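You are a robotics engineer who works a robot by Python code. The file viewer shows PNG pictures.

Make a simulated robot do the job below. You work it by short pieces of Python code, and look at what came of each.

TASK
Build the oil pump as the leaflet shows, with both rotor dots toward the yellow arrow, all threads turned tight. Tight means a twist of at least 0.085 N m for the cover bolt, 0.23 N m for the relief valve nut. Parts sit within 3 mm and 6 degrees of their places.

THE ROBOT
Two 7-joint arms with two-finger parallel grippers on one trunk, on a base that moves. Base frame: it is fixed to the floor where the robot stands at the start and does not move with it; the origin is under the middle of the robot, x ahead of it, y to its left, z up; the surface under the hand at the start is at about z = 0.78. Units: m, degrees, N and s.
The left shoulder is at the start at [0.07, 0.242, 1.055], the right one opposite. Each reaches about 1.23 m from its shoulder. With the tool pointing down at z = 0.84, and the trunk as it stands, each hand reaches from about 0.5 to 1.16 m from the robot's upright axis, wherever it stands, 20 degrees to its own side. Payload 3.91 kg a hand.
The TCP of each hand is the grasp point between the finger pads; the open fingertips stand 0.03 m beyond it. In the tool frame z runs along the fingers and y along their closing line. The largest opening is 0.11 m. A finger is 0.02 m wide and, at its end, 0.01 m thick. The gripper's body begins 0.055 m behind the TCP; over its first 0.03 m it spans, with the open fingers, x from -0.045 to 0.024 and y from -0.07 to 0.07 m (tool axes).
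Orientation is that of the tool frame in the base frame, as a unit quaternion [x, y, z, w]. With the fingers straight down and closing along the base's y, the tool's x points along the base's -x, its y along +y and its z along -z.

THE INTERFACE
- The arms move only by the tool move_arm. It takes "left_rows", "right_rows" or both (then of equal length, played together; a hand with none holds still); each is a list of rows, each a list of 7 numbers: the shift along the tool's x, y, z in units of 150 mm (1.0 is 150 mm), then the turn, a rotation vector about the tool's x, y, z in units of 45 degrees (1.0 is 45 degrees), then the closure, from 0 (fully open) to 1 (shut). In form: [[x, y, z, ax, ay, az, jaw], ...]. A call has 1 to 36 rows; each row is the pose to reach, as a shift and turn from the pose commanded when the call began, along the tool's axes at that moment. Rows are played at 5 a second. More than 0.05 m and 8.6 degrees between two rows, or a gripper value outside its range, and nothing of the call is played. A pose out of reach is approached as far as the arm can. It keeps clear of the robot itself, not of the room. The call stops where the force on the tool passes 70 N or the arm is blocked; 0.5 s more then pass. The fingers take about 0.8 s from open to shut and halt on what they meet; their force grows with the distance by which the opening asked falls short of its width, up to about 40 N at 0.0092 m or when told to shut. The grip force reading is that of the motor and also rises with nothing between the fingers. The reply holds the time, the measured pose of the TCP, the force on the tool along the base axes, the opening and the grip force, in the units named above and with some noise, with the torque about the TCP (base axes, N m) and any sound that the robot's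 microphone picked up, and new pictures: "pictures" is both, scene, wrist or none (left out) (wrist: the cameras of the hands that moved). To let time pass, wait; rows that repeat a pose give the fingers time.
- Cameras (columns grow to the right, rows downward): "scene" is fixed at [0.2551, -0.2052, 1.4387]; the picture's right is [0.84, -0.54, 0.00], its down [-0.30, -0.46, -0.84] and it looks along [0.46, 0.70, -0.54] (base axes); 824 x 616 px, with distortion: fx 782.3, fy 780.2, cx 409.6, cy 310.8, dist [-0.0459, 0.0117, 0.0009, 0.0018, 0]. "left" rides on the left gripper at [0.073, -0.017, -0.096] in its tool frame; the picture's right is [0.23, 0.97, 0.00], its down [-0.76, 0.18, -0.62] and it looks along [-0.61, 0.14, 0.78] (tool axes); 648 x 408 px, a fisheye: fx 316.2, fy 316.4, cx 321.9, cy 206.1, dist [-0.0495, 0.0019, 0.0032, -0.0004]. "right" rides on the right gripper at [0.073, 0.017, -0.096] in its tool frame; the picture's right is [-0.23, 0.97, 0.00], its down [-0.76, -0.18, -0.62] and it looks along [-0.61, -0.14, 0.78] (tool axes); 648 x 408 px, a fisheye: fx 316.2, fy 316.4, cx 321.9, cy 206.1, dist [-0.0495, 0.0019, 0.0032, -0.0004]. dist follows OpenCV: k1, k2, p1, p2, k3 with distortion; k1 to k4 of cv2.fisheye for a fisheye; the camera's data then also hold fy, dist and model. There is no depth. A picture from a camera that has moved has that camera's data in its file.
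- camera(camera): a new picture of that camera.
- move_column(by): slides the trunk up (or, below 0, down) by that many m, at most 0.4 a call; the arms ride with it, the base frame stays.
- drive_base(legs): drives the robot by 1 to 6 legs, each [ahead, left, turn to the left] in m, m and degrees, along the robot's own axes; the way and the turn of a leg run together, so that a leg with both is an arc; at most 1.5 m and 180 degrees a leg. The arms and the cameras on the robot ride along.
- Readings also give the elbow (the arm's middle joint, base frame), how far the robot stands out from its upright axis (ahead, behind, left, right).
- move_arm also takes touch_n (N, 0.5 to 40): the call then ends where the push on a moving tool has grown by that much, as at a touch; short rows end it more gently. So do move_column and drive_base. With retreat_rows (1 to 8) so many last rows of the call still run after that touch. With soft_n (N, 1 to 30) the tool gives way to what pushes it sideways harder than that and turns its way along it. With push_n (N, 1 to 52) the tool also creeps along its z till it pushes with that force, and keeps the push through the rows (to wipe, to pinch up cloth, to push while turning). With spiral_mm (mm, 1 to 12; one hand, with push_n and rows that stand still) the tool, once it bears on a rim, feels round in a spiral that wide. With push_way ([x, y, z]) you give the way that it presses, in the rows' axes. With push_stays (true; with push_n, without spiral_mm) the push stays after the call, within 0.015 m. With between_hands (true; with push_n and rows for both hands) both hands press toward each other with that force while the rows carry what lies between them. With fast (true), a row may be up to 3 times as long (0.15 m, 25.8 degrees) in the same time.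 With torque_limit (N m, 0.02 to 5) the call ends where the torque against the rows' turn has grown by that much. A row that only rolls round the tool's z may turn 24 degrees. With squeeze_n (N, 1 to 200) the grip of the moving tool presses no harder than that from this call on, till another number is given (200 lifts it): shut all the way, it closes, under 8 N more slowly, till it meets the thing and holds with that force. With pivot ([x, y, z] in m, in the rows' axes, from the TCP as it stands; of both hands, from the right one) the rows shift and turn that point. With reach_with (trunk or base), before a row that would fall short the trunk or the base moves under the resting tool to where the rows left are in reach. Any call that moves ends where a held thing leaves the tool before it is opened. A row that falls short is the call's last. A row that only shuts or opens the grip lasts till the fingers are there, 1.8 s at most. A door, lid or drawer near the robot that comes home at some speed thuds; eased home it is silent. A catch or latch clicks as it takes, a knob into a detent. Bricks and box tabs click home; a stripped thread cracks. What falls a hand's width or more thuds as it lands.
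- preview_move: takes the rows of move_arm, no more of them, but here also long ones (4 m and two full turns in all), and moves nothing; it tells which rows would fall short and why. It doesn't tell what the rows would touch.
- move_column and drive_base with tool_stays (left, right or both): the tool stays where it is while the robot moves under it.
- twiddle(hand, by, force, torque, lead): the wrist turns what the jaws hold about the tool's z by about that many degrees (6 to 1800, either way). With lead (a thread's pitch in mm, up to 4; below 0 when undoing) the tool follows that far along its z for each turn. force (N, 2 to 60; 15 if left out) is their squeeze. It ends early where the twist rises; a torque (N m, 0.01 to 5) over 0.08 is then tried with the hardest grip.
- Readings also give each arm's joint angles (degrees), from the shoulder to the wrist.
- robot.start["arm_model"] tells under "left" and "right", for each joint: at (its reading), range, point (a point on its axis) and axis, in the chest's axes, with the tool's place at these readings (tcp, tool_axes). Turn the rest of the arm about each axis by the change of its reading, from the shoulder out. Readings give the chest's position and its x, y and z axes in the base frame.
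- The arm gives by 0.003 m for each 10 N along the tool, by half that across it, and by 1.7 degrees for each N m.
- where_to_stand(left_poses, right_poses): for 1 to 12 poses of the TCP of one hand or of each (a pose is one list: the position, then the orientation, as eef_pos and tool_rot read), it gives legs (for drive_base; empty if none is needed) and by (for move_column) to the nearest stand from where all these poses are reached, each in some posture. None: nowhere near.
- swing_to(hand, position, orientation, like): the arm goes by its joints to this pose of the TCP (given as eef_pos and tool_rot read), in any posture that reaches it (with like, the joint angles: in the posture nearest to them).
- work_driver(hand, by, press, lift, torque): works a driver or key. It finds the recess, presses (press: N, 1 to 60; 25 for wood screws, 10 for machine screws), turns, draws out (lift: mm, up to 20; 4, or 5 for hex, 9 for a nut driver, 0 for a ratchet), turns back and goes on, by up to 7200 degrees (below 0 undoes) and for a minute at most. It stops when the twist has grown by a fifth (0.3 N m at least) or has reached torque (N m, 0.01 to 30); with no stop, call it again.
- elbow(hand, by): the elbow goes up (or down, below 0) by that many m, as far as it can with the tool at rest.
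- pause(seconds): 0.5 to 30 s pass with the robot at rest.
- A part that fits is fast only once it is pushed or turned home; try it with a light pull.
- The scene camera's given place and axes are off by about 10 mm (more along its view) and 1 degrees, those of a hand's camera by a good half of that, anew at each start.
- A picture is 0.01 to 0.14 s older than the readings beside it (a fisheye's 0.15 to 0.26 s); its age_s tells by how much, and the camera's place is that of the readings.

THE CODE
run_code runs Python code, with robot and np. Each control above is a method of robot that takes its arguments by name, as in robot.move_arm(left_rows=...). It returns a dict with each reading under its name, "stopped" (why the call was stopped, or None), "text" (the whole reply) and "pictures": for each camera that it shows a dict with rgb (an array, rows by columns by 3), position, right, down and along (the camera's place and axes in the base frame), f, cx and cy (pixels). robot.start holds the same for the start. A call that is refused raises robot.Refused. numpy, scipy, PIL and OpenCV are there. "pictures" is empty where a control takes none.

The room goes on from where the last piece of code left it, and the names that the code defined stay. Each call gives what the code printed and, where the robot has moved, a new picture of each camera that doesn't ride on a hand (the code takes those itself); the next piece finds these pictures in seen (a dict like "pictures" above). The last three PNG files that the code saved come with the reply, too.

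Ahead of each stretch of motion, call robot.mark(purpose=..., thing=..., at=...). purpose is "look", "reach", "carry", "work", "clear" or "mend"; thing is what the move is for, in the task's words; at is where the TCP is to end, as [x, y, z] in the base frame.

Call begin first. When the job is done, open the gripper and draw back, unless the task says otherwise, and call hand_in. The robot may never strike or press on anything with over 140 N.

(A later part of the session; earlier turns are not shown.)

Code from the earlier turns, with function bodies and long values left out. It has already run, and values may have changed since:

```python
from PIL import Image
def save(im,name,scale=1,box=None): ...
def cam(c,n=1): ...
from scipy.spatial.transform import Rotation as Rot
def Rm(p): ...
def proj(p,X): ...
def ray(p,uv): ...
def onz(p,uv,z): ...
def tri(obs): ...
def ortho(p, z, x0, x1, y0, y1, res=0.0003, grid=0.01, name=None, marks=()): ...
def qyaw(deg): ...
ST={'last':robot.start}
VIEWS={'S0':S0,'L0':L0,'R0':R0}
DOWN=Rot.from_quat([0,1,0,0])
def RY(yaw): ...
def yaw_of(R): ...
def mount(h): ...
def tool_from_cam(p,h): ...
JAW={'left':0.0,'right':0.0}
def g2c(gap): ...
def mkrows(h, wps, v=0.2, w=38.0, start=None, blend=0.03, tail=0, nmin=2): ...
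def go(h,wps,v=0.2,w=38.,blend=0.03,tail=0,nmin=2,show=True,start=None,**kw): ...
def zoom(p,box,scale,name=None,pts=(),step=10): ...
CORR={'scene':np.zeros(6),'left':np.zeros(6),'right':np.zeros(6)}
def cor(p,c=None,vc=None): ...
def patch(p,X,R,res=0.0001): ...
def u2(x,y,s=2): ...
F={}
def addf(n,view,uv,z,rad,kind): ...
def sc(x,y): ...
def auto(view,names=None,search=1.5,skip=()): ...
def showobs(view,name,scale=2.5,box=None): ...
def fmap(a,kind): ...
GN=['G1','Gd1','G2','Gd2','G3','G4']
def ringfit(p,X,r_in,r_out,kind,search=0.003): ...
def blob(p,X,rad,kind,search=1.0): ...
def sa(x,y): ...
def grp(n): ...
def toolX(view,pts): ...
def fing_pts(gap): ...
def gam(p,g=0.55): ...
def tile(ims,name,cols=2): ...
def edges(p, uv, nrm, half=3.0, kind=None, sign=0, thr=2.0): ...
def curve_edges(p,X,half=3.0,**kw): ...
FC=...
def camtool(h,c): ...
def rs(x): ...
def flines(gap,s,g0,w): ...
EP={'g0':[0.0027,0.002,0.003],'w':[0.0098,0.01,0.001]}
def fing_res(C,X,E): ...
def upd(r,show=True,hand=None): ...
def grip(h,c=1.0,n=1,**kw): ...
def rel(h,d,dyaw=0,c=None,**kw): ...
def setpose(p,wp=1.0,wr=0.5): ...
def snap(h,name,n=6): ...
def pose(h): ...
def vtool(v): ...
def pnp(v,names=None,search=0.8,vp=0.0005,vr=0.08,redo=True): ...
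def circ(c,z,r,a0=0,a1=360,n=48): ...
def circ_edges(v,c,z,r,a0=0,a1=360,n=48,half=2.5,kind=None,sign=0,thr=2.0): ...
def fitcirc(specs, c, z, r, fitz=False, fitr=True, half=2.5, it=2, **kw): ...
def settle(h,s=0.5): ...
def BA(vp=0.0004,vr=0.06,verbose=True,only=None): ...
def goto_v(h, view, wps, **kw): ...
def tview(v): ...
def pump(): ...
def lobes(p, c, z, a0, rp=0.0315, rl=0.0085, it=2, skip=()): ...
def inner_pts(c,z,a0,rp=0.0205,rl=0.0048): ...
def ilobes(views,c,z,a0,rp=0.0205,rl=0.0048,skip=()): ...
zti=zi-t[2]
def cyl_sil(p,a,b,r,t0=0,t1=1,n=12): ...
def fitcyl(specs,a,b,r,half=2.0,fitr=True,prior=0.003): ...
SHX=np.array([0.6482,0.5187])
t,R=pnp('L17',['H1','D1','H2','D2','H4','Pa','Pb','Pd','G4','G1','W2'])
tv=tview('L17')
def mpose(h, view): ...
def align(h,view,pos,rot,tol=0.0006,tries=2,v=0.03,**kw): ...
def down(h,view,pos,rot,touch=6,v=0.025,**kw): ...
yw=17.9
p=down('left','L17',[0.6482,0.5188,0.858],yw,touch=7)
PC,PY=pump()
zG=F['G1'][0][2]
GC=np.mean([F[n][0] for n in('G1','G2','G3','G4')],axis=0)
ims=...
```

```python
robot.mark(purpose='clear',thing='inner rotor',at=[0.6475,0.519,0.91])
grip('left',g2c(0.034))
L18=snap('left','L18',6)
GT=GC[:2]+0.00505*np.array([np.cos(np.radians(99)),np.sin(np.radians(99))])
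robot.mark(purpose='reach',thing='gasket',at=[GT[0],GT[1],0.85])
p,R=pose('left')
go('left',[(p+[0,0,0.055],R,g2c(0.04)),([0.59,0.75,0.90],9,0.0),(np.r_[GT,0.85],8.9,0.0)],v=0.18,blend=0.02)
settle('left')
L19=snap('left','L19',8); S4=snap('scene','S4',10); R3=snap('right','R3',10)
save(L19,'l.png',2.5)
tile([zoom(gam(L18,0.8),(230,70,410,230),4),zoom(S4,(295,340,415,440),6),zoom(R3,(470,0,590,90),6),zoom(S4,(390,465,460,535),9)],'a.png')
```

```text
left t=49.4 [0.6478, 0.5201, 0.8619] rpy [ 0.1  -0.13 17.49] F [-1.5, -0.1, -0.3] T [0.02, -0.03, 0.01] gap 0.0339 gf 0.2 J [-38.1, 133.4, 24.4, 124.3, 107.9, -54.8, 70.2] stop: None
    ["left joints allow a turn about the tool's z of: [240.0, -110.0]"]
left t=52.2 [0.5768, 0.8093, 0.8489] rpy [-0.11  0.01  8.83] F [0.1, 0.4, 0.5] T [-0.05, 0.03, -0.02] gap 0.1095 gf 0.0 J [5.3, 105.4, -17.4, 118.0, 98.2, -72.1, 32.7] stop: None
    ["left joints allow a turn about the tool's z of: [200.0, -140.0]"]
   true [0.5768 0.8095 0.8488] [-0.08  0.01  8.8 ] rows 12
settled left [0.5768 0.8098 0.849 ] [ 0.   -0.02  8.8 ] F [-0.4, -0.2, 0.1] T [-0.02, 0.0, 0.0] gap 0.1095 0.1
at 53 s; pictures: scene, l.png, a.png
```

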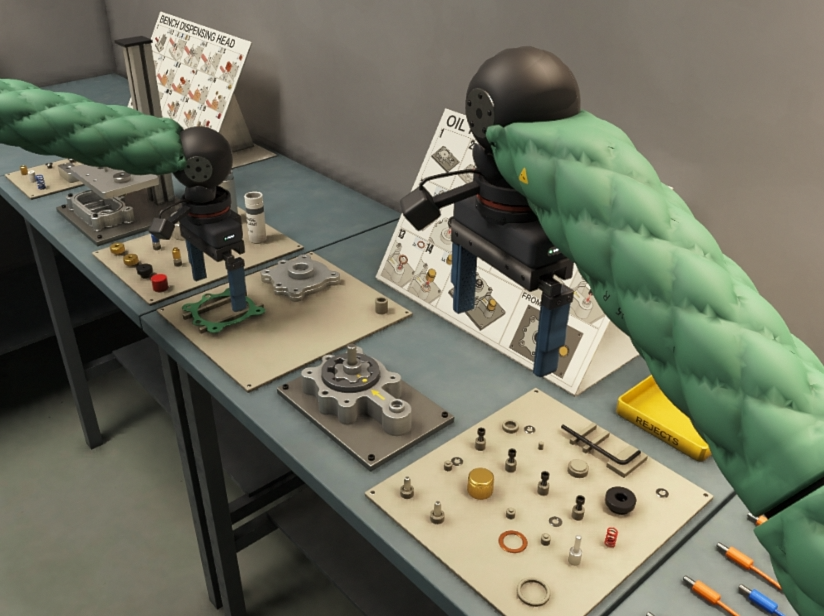

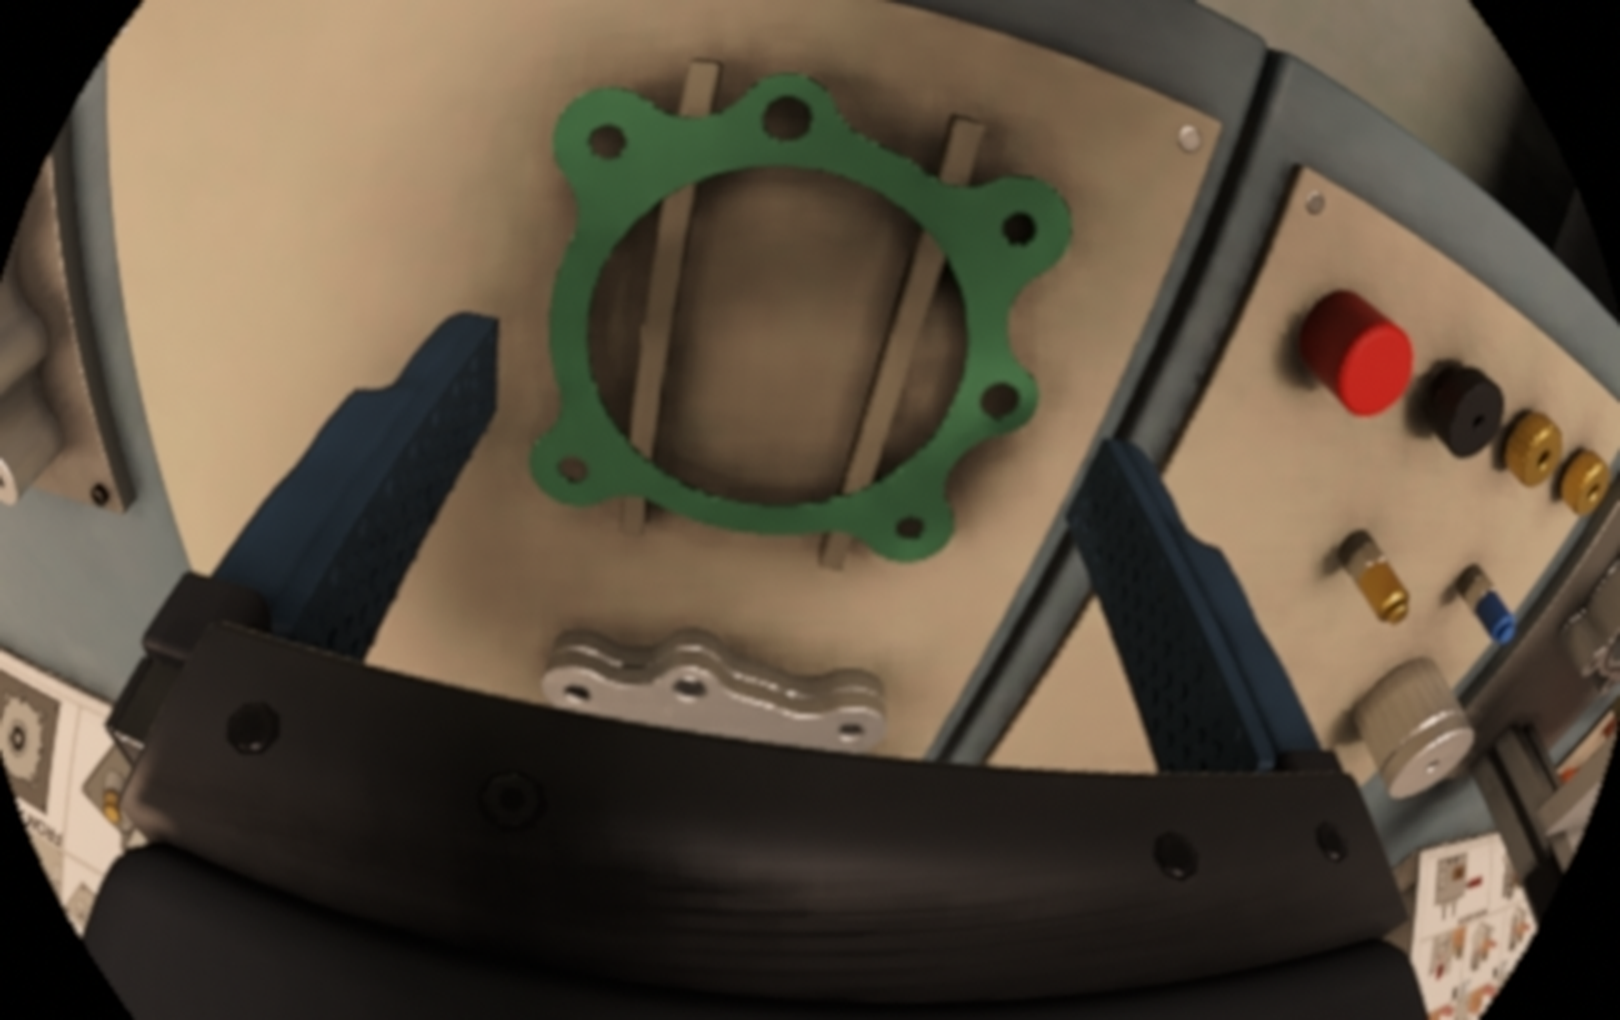

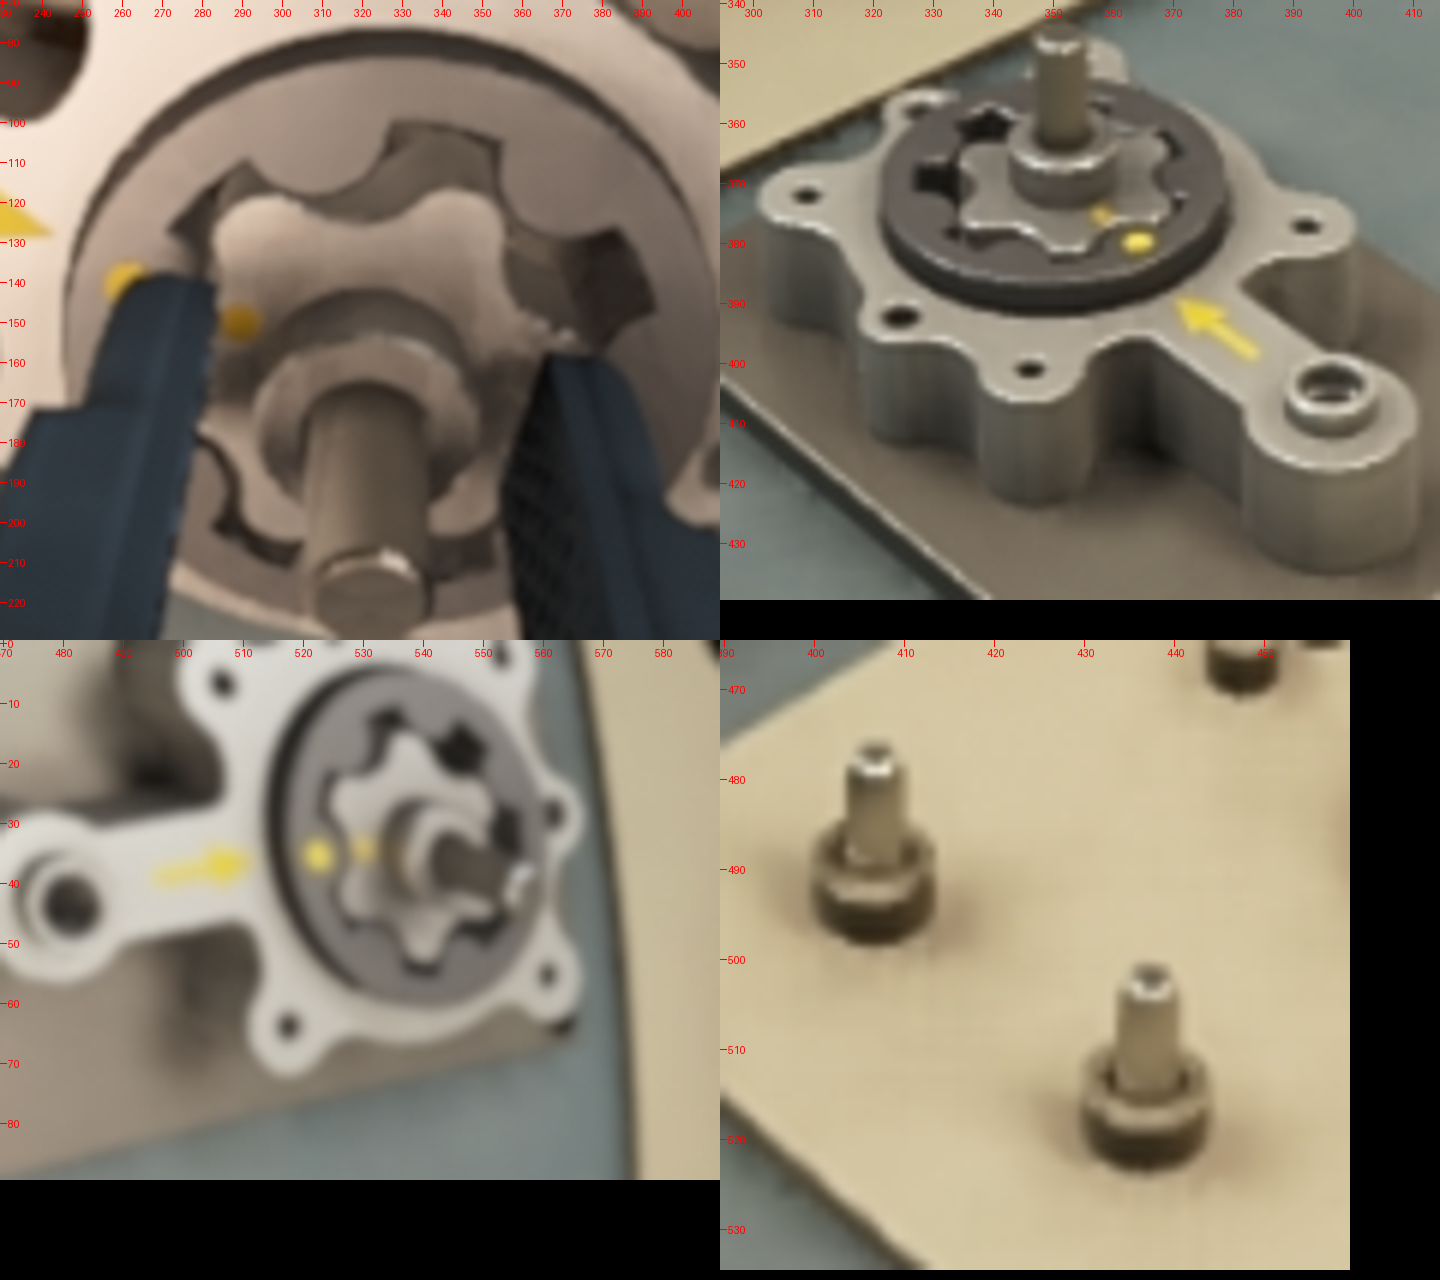

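```python
DW=[tri([(cor('S4'),(406.8,477.5)),(cor('L13'),u2(103,224,2.5)),(cor('R1'),u2(776,19))]),tri([(cor('S4'),(437.3,502.0)),(cor('L13'),u2(25,268,2.5)),(cor('R1'),u2(688,42))])]
print(DW, onz(cor('S4'),(406.6,494),0.7868),onz(cor('S4'),(436.8,519),0.7868))
d=DW[0][0]
robot.mark(purpose='reach',thing='dowel pin',at=[d[0],d[1],d[2]+0.022])
go('right',[([d[0]+0.005,d[1]-0.01,0.93],15,g2c(0.04)),([d[0],d[1],d[2]+0.048],18,g2c(0.028))],v=0.16,blend=0.03)
settle('right')
R4=snap('right','R4',8); save(R4,'r.png',2.5)
```

```text
[(array([0.61360516, 0.33040675, 0.81064413]), [array([0.4, 0.2]), array([0.1, 1.4]), array([ 0. , -1.1])]), (array([0.62048268, 0.28078612, 0.81082739]), [array([-0.1,  0.6]), array([-0.4,  0.6]), array([ 0.5, -0. ])])] [0.61217576 0.32909691 0.7868    ] [0.61995579 0.27952695 0.7868    ]
right t=56.1 [0.6122, 0.3299, 0.8617] rpy [-0.08  0.24 18.19] F [-0.6, -0.2, -0.4] T [0.0, -0.01, 0.05] gap 0.0285 gf 0.0 J [86.7, 17.6, -86.4, 113.4, -92.1, 93.6, -102.8] stop: None
    ["right joints allow a turn about the tool's z of: [280.0, -60.0]"]
   true [0.6122 0.3299 0.8616] [-0.07  0.22 18.24] rows 9
settled right [0.6127 0.3298 0.8611] [-0.07  0.23 18.24] F [0.7, -0.1, -0.8] T [0.04, 0.01, 0.02] gap 0.0285 0.1
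at 57 s; pictures: scene, r.png
```

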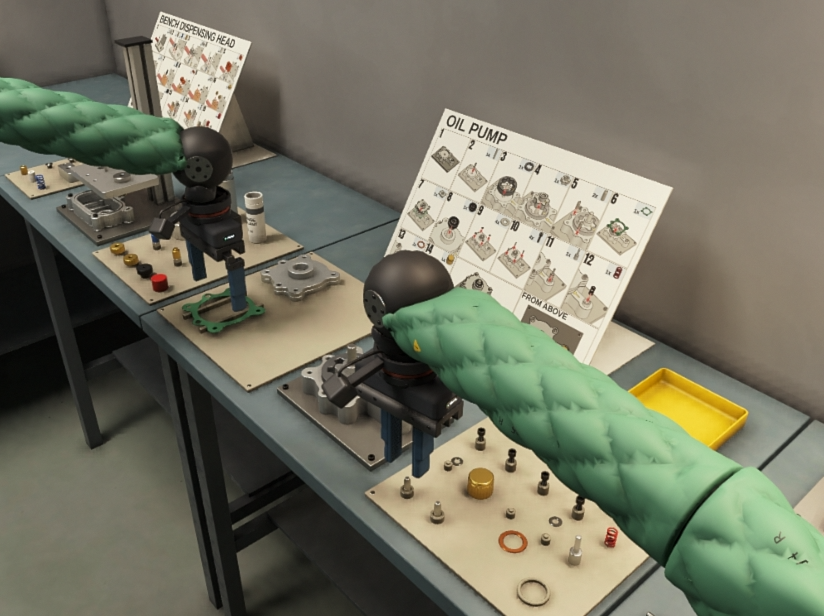

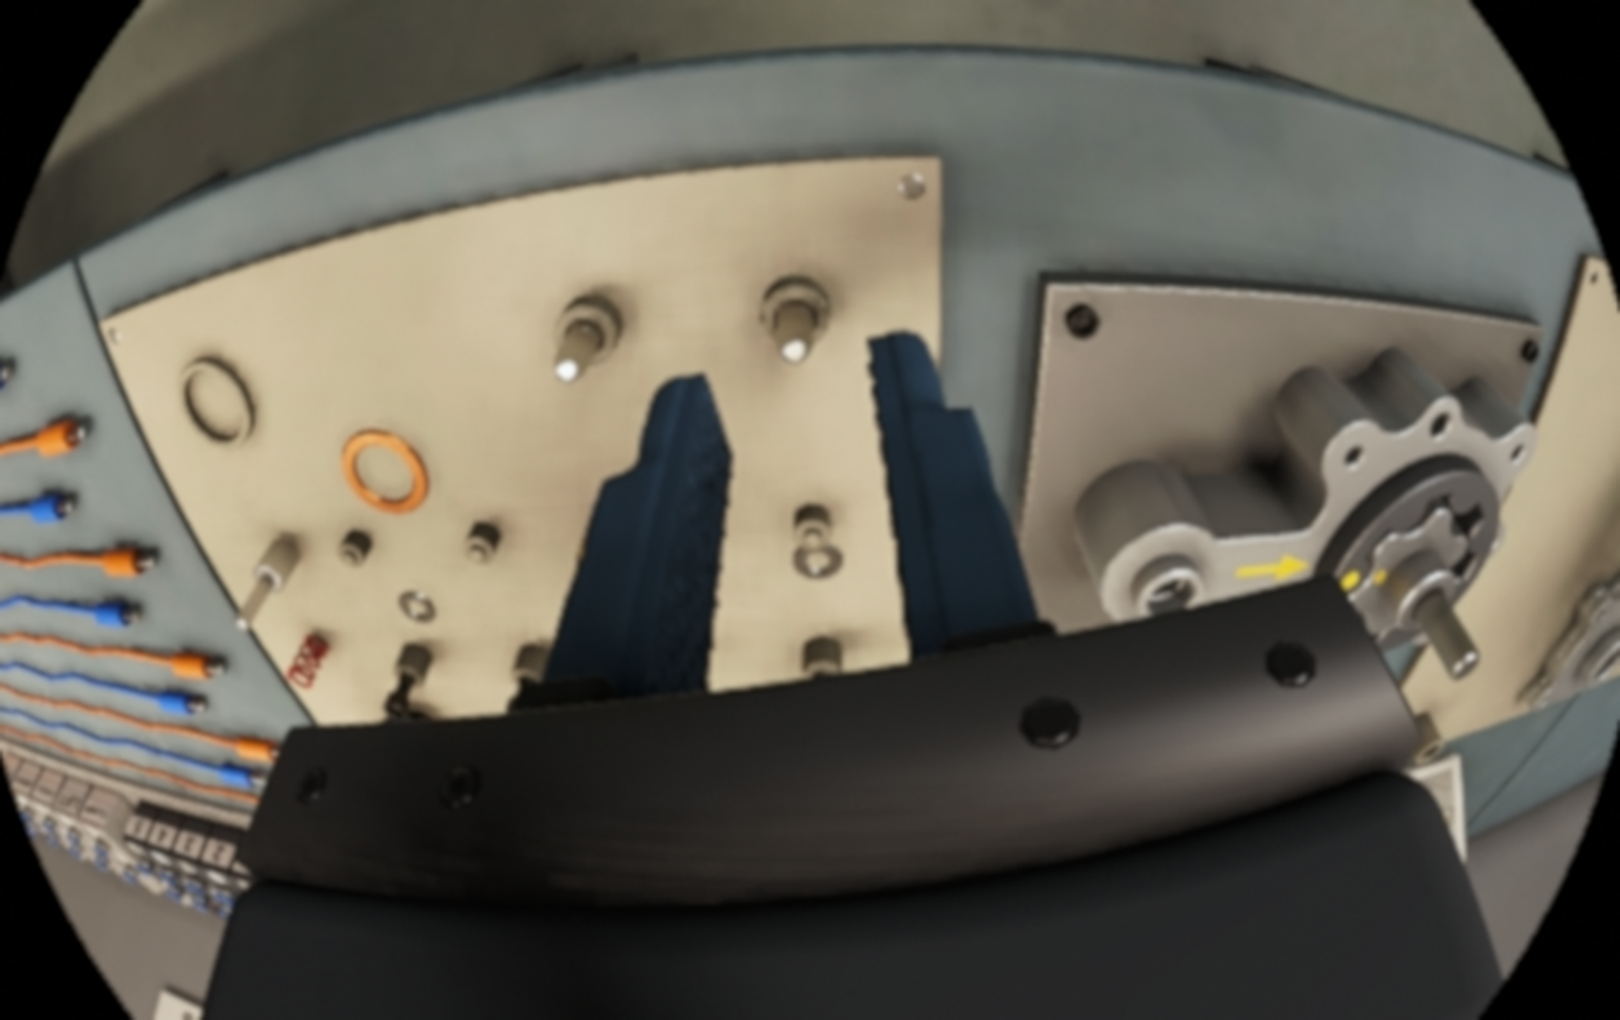

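```python
print(ST['last']['right_elbow'],ST['last']['left_elbow'],ST['last']['chest position'])
auto('R4',['Pa','Pb','H1','D1','H2','cu','W1','W3'],search=0.8)
auto('L19',GN+['Pc','C1','Cd1','C2'],search=0.8)
p=camtool('right',CORR['right']); uv=np.concatenate([proj(p,X) for sd in(-1,1) for X in flines(VIEWS['R4']['gap'],sd,EP['g0'][0],EP['w'][0]).values()])
zoom(gam(R4,0.7),(210,100,380,200),9,'a.png',uv)
BA(only=['R4','L19','R0','R1','R2'])
```

```text
[0.6118, -0.1751, 1.0276] [0.1173, 0.9624, 1.1943] [0.0289, 0.2034, 1.0542]
cost 106.0 n 267 {'g0': 2.82, 'w': 9.78}
scene [ 7.75 -0.84 -0.27] [ 0.65  0.15 -0.67] sd [1.15 1.23 0.95] [0.06 0.06 0.06]
left [ 0.16 -1.8   6.11] [ 0.48 -0.    0.47] sd [0.15 0.22 0.57] [0.05 0.05 0.05]
right [ 1.13  0.77 -2.16] [-0.42  0.26  0.04] sd [0.27 0.35 0.61] [0.09 0.07 0.05]
L19 10 rms 0.24 [] (array([ 0.  , -0.05,  0.81]), array([-0.05, -0.04,  0.06]))
R0 10 rms 0.24 [] (array([-0.05, -0.1 ,  0.17]), array([-0.02,  0.  ,  0.01]))
R1 11 rms 0.26 [] (array([ 0.03,  0.24, -0.19]), array([ 0.03, -0.01,  0.02]))
R2 11 rms 0.25 [('D2', 0.6)] (array([-0.1 , -0.16,  0.21]), array([ 0.01, -0.01, -0.01]))
R4 8 rms 0.16 [] (array([0.01, 0.26, 0.18]), array([-0.  , -0.  , -0.02]))
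{'C': 0.8014, 'G': 0.7951, 'H': 0.8195, 'P': 0.7918, 'SH': 0.8104, 'T': 0.7866, 'W': 0.7874, 'cu': 0.7862, 'di': 0.8045, 'do': 0.8044}
at 57 s; pictures: a.png
```

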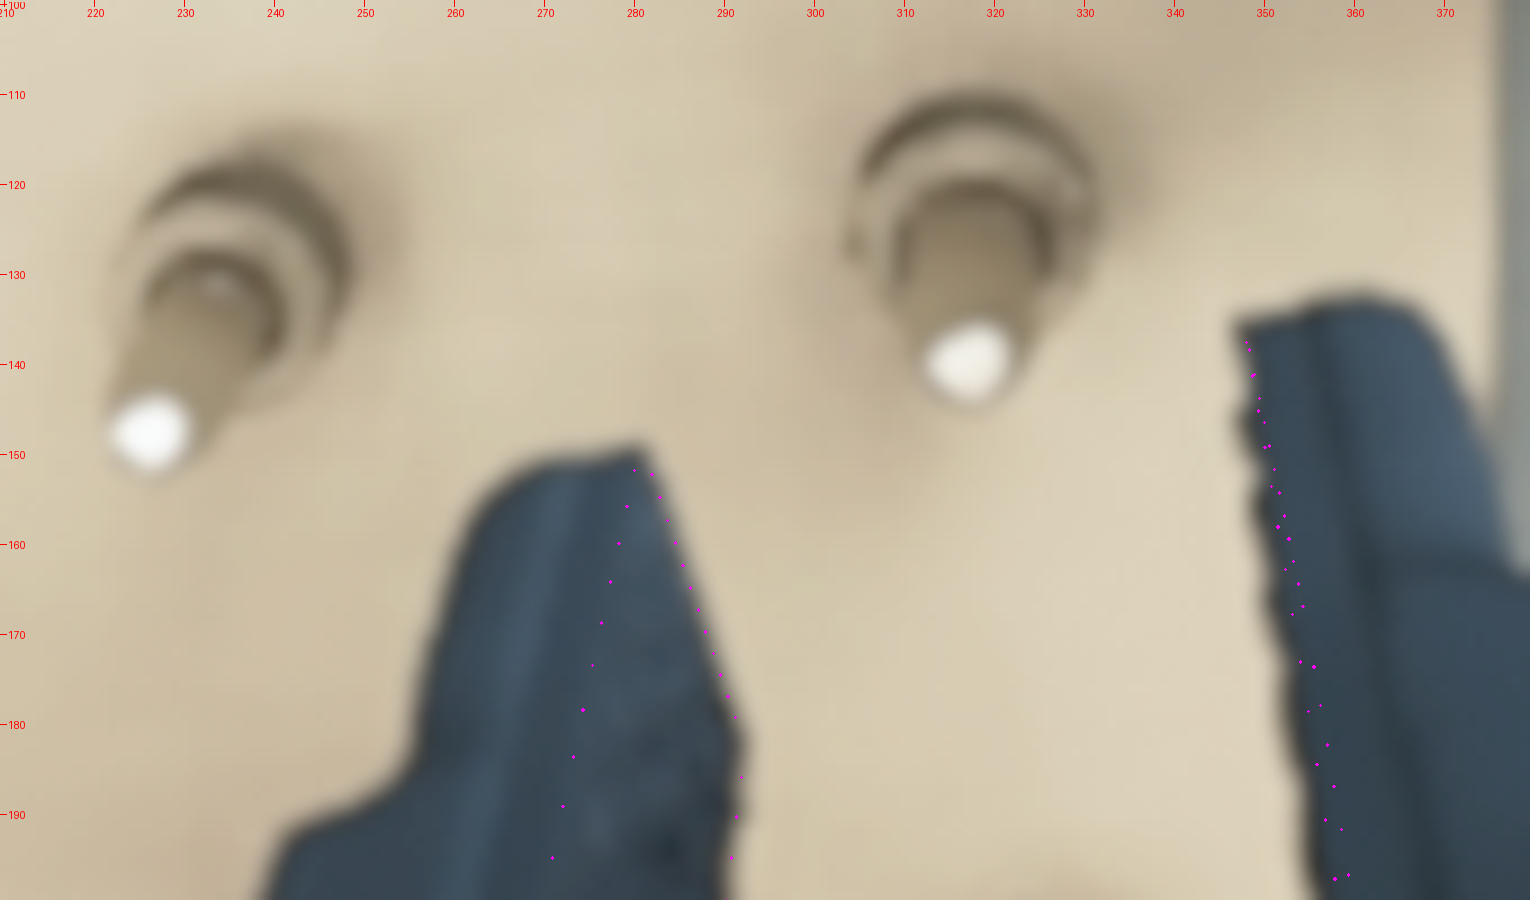

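```python
FC[('R4',-1)]=((281.0,148.4),(292.6,181.5)); FC[('R4',1)]=((347.0,134.9),None)
BA(only=['R4'])
DW=[tri([(cor('S4'),(406.8,477.3)),(cor('R4'),(317.2,139.7)),(cor('R1'),u2(776,19))]),tri([(cor('S4'),(437.3,501.8)),(cor('R4'),(226.2,147.5)),(cor('R1'),u2(688,42))])]; print(DW)
zT=F['U3'][0][2]
d0=onz(cor('R4'),(317.2,139.7),zT+0.024); d1=onz(cor('R4'),(226.2,147.5),zT+0.024); print(d0,d1,zT)
def Z(yaw): return Rot.from_euler('z',yaw,degrees=True)
tg=d0-Z(18.3).apply([0.003,0,0]); tg[2]=d0[2]-0.009+0.03
goto_v('right','R4',[(tg,18.3,g2c(0.02))],v=0.06,tail=1); print(tg)
```

```text
cost 106.5 n 267 {'g0': 2.64, 'w': 9.75}
scene [ 7.81 -0.78 -0.22] [ 0.65  0.16 -0.67] sd [1.14 1.22 0.93] [0.06 0.06 0.06]
left [ 0.16 -1.83  6.32] [ 0.49 -0.    0.47] sd [0.15 0.21 0.51] [0.05 0.05 0.05]
right [ 1.12  0.76 -2.  ] [-0.42  0.26  0.04] sd [0.22 0.31 0.57] [0.09 0.06 0.05]
R4 8 rms 0.16 [] (array([0.01, 0.27, 0.16]), array([-0.  , -0.  , -0.02]))
{'C': 0.8012, 'G': 0.7949, 'H': 0.8193, 'P': 0.7916, 'SH': 0.8102, 'T': 0.7865, 'W': 0.7872, 'cu': 0.7861, 'di': 0.8043, 'do': 0.8043}
[(array([0.61389571, 0.32988596, 0.81029819]), [array([0.6, 0.4]), array([1.2, 1.8]), array([-0.3, -1. ])]), (array([0.62031862, 0.28000626, 0.81196819]), [array([-0.1,  0.2]), array([0.1, 0.7]), array([-0. , -0.1])])]
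[0.61283209 0.32916221 0.810453  ] [0.62071081 0.27954931 0.810453  ] 0.7864529961221877
right t=58.3 [0.6103, 0.3276, 0.8314] rpy [ 0.02 -0.58 18.17] F [0.4, -0.1, -0.1] T [0.03, 0.0, 0.01] gap 0.0198 gf 0.0 J [85.0, 18.1, -88.1, 114.2, -95.2, 91.9, -102.5] stop: None
    ["right joints allow a turn about the tool's z of: [280.0, -60.0]"]
   true [0.6099 0.3273 0.8314] [ 0.02 -0.56 18.24] rows 6
[0.60998381 0.32822023 0.831453  ]
at 58 s; pictures: scene
```

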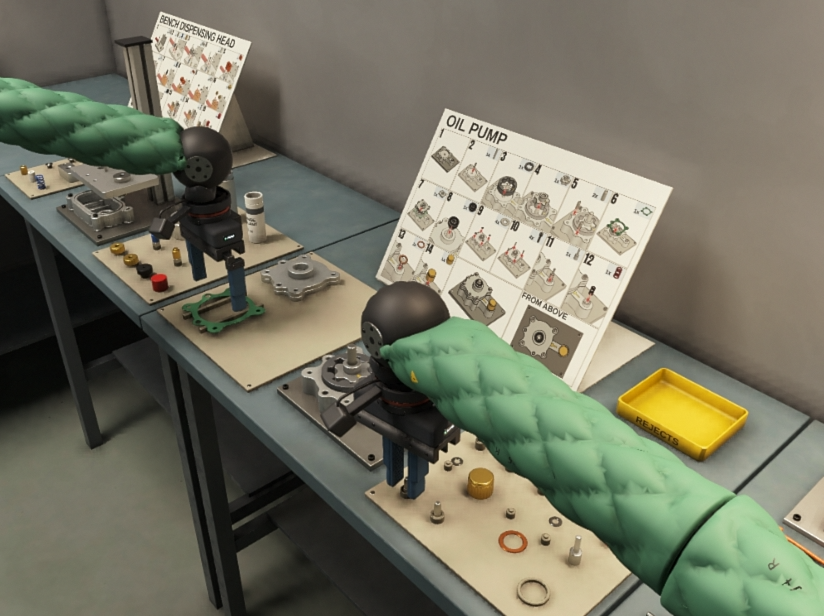

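```python
grip('right',1.0,squeeze_n=30)
R5=snap('right','R5',6); t,R=pnp('R5',['Pa','Pb','H1','D1','H2','cu','W3'])
doff=Z(-yaw_of(R)).apply(d0-t); print('dowel top in tool',doff)
D1=F['D1'][0]; zH=D1[2]
tg=D1-Z(18.3).apply([doff[0],0,0]); tg[2]=zH+0.005+0.024-doff[2]
robot.mark(purpose='carry',thing='dowel pin',at=[tg[0],tg[1],tg[2]-0.017])
p,R=pose('right')
go('right',[(p+[0,0,0.06],R),(tg+[0,-0.01,0.022],18.3),(tg,18.3)],v=0.13,blend=0.02)
settle('right')
R6=snap('right','R6',8); t,R=pnp('R6',['Pa','Pb','H1','H2','D2','H4','Pd','W1','G4'])
print(tg)
tv=tview('R6')
tile([zoom(gam(R5,0.7),(270,110,370,210),7),zoom(gam(R6,0.7),(270,110,370,210),7,None,np.r_[proj(tv,circ(doff,doff[2],0.002,n=12)),proj(tv,circ(doff,doff[2]-0.022,0.004,90,270,9))])],'a.png'); showobs('R6','r.png')
```

```text
right t=59.3 [0.6092, 0.3269, 0.8318] rpy [-0.17 -0.32 18.19] F [-1.0, 0.2, 0.6] T [0.05, 0.03, 0.01] gap 0.0068 gf 33.2 J [85.0, 18.0, -88.1, 114.0, -95.0, 92.1, -102.6] stop: None
    ["right joints allow a turn about the tool's z of: [280.0, -60.0]"]
R5 pnp [ 0.08  0.67 -0.57] [ 0.01  0.01 -0.  ] {'Pa': 0.3, 'Pb': 0.3, 'H1': 0.1, 'D1': 0.0, 'H2': 0.4, 'cu': 0.2, 'W3': 0.1} tool [0.6094 0.3276 0.8312] [-0.1  -0.32 18.18]
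dowel top in tool [ 0.00372374  0.00039193 -0.02076829]
right t=62.1 [0.5981, 0.5063, 0.869] rpy [ 0.15  0.21 18.19] F [-0.5, -0.2, 0.1] T [-0.03, 0.03, 0.0] gap 0.0068 gf 33.3 J [87.7, -1.1, -86.7, 97.8, -92.1, 93.2, -99.6] stop: None
    ["right joints allow a turn about the tool's z of: [270.0, -70.0]"]
   true [0.5982 0.5062 0.8688] [ 0.16  0.21 18.19] rows 12
settled right [0.5983 0.506  0.869 ] [ 0.16  0.2  18.2 ] F [-0.3, -0.1, 0.1] T [-0.01, -0.03, 0.0] gap 0.0068 33.8
R6 pnp [ 1.09  0.38 -0.59] [ 0.06 -0.05  0.01] {'Pa': 0.3, 'Pb': 0.1, 'H1': 0.4, 'H2': 0.2, 'D2': 0.2, 'Pd': 0.2, 'W1': 0.1} tool [0.5994 0.5065 0.8685] [ 0.2   0.13 18.21]
[0.59828873 0.505507   0.86909518]
at 63 s; pictures: scene, a.png, r.png
```

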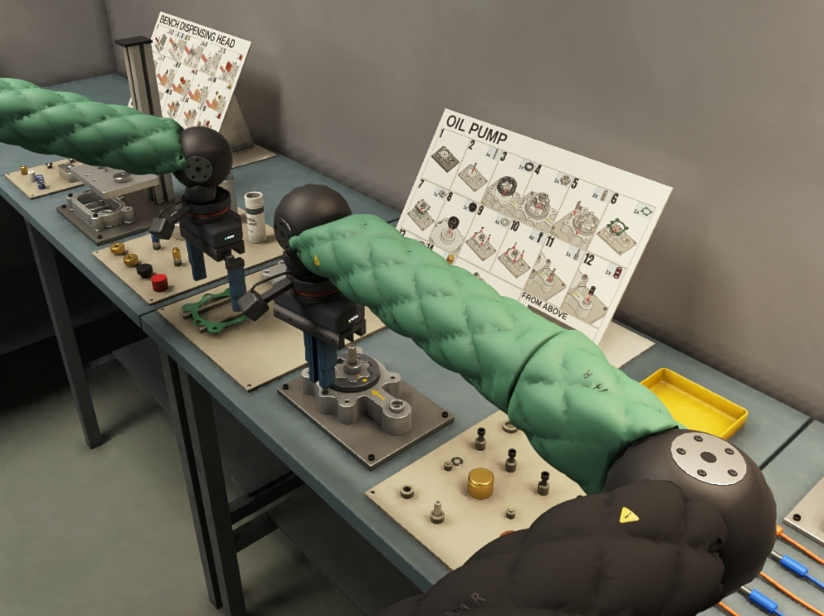

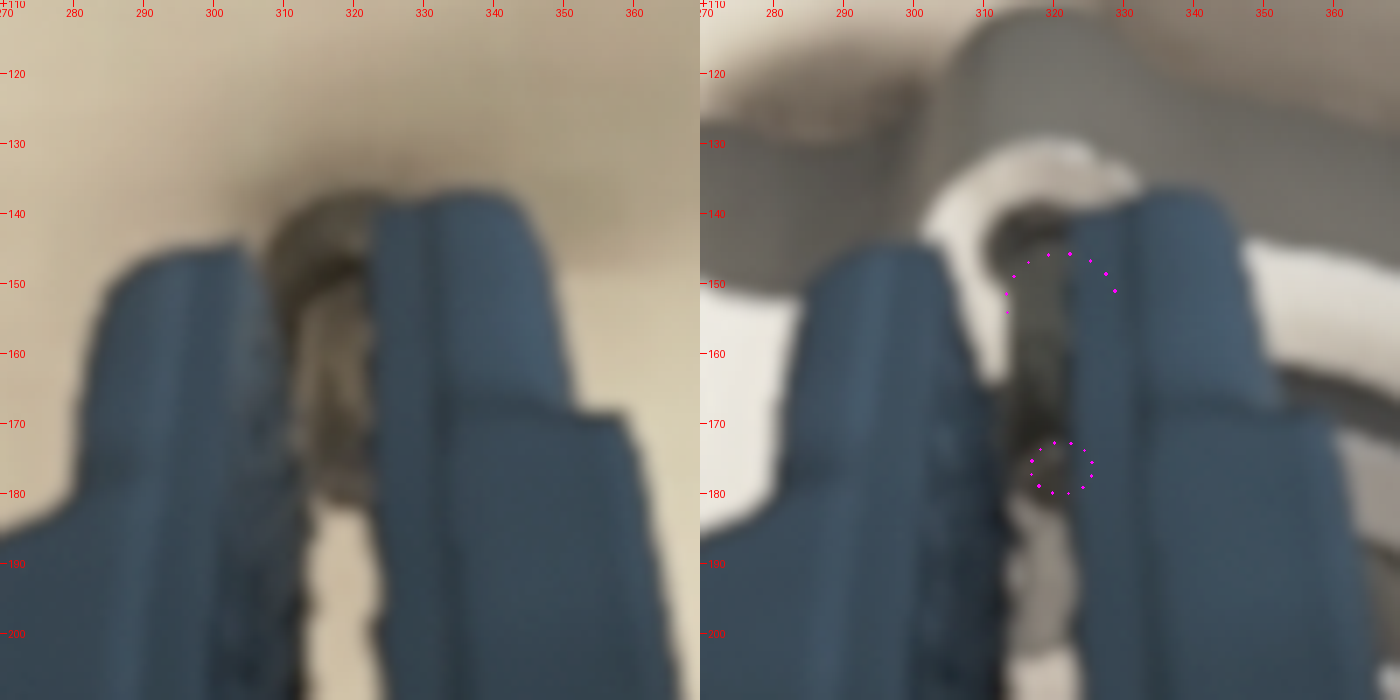

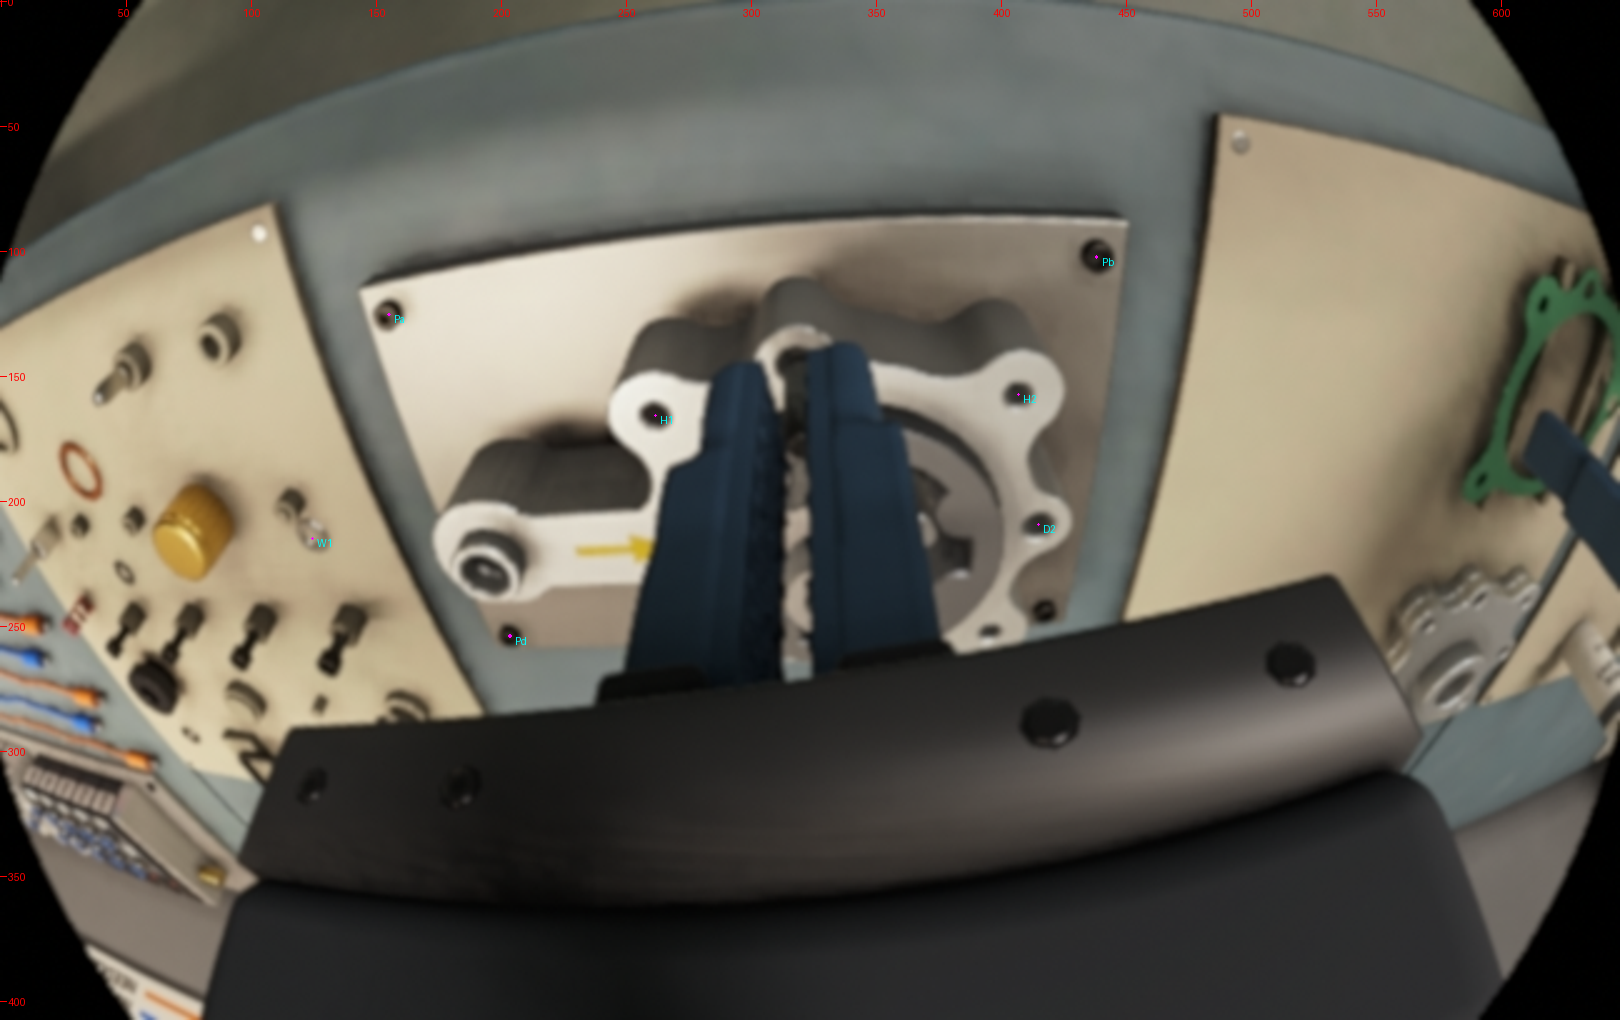

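```python
robot.mark(purpose='work',thing='dowel pin',at=[tg[0],tg[1],tg[2]-0.017])
align('right','R6',tg+[0,0,-0.003],18.3,tol=0.001)
p=down('right','R6',tg+[0,0,-0.0195],18.3,touch=6,v=0.02); print('dowel bottom below housing top',zH-(p[2]+doff[2]-0.024))
```

```text
align err mm [ 0.09 -0.49 -0.5 ] [ 0.11  0.17 -0.03] F [-1.4, -0.2, -0.3] None
down to [0.5993 0.505  0.8593] [-0.09 -0.18 18.28] F [1.1, 3.0, -4.3] T [0.15, -0.02, -0.01] gap 0.0068 | stopped in row 4 (right hand): the force on the tool changed by as much as  []
dowel bottom below housing top 0.004799993721633644
at 65 s; pictures: scene
```

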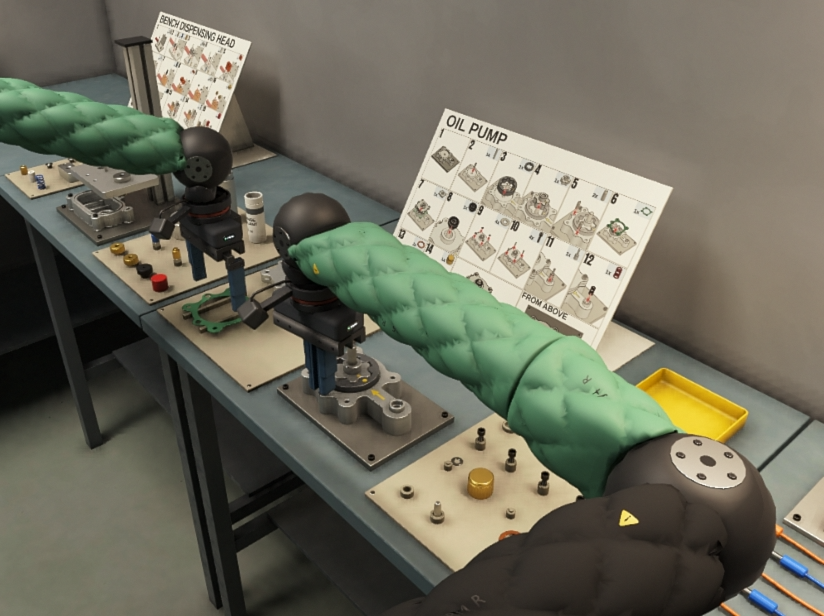

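```python
def press(h,view,f,n=6,d=(0,0,0),**kw):
    p,R=pose(h); row=[float(x) for x in R.inv().apply(d)/0.15]+[0,0,0,JAW[h]]
    r=upd(robot.move_arm(**{h+'_rows':[row]*n},push_n=f,**kw),False); p,R=mpose(h,view)
    print('pressed',f,np.round(p,4),np.round((R*DOWN.inv()).as_euler('xyz',degrees=True),2),'F',r[h+'_ft_force'],'T',r[h+'_ft_torque'],'gap',r[h+'_finger_gap'],r['stopped'],[l for l in r['text'].split('\n') if not any(l.startswith(k) for k in ('left','right','clock','trunk travel','robot x','stands out','chest '))])
    return p
p=press('right','R6',20,6,(0.0002,0.0005,0)); print('depth',zH-(p[2]+doff[2]-0.024))
R7=snap('right','R7',6); S5=snap('scene','S5',6)
tile([zoom(gam(R7,0.7),(270,110,370,210),7),zoom(gam(S5,0.8),(295,360,355,420),11)],'a.png')
```

```text
pressed 20 [0.5992 0.5064 0.8505] [-0.1  -0.47 18.35] F [-0.8, 0.3, 15.7] T [0.08, -0.05, 0.0] gap 0.0068 None ['heard: snap']
depth 0.013554557275477275
at 67 s; pictures: scene, a.png
```

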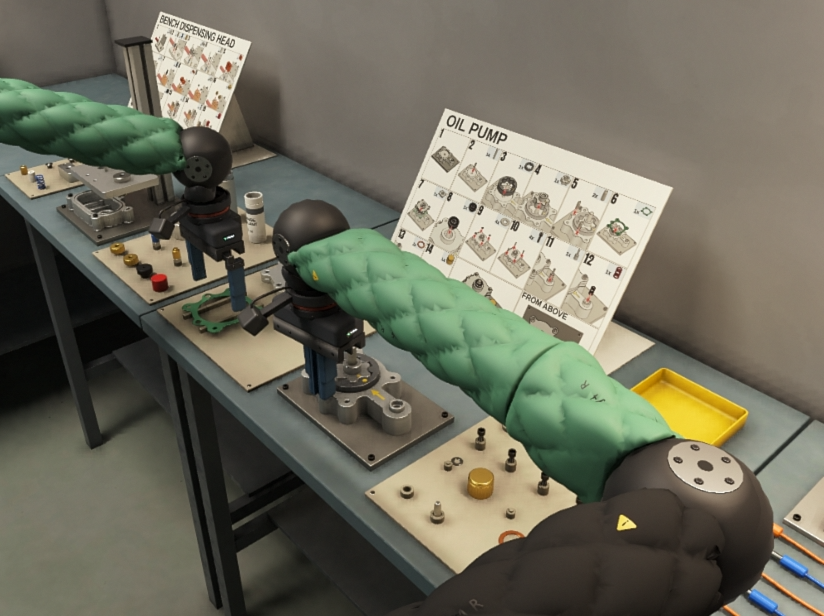

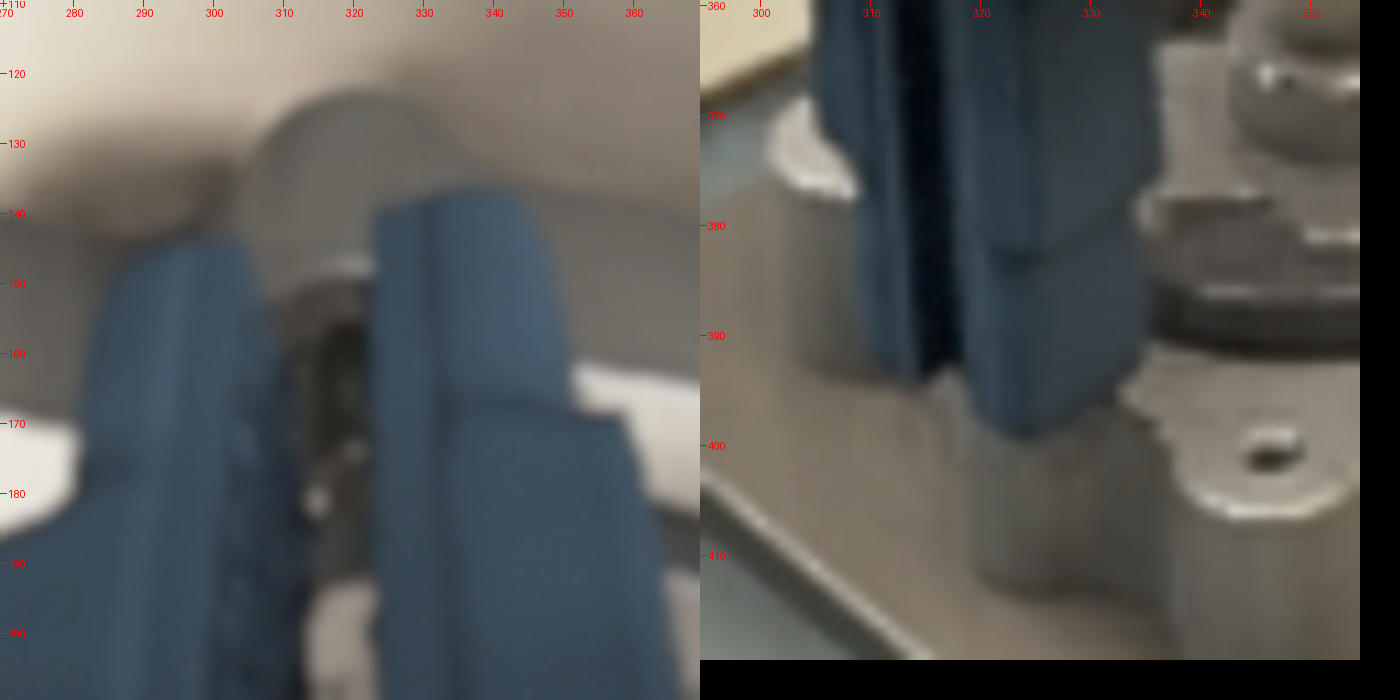

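```python
robot.mark(purpose='clear',thing='dowel pin',at=[0.598,0.506,0.885])
grip('right',g2c(0.02))
R8=snap('right','R8',6)
yw=-65
tg=d1-Z(yw).apply([0.003,0,0]); tg[2]=d1[2]-0.009+0.03
robot.mark(purpose='reach',thing='dowel pin',at=list(tg))
p,R=pose('right')
go('right',[(p+[0,0,0.04],R),(tg+[-0.005,0.03,0.055],yw+5,g2c(0.026)),(tg+[0,0,0.025],yw,g2c(0.026))],v=0.18,blend=0.02)
settle('right')
R9=snap('right','R9',8); t,R=pnp('R9',['cu','W1','W3','W2'])
S5=snap('scene','S5',6)
tile([zoom(gam(R8,0.7),(270,110,370,210),7),zoom(gam(R9,0.7),(270,100,370,200),7,None,proj(cor('R9'),circ(d1,d1[2],0.002,n=12))),zoom(gam(S5,0.8),(295,360,355,420),11)],'a.png'); showobs('R9','r.png')
```

```text
right t=68.4 [0.5974, 0.5033, 0.852] rpy [-0.05 -0.34 18.3 ] F [-0.6, -0.5, 0.0] T [0.04, 0.01, 0.03] gap 0.0198 gf 0.2 J [87.0, -0.8, -87.8, 98.5, -93.5, 92.2, -99.4] stop: None
    ["right joints allow a turn about the tool's z of: [270.0, -70.0]"]
right t=71.9 [0.6201, 0.2828, 0.8495] rpy [ -0.19  -0.12 -64.84] F [0.2, 0.5, 0.1] T [-0.03, 0.0, -0.03] gap 0.0254 gf 0.1 J [85.5, 22.7, -86.4, 116.1, -93.2, 93.4, -22.2] stop: None
    ["right joints allow a turn about the tool's z of: [190.0, -150.0]"]
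   true [0.62   0.283  0.8494] [ -0.21  -0.12 -64.82] rows 15
settled right [0.6183 0.2838 0.8494] [ -0.3   -0.1  -64.78] F [0.1, -0.9, -0.4] T [0.03, 0.01, -0.03] gap 0.0254 0.2
R9 pnp [-0.18 -0.67 -0.16] [-0.05  0.03 -0.06] {'W2': 0.2} tool [0.618  0.2831 0.8493] [ -0.34  -0.13 -64.84]
at 72 s; pictures: scene, a.png, r.png
```

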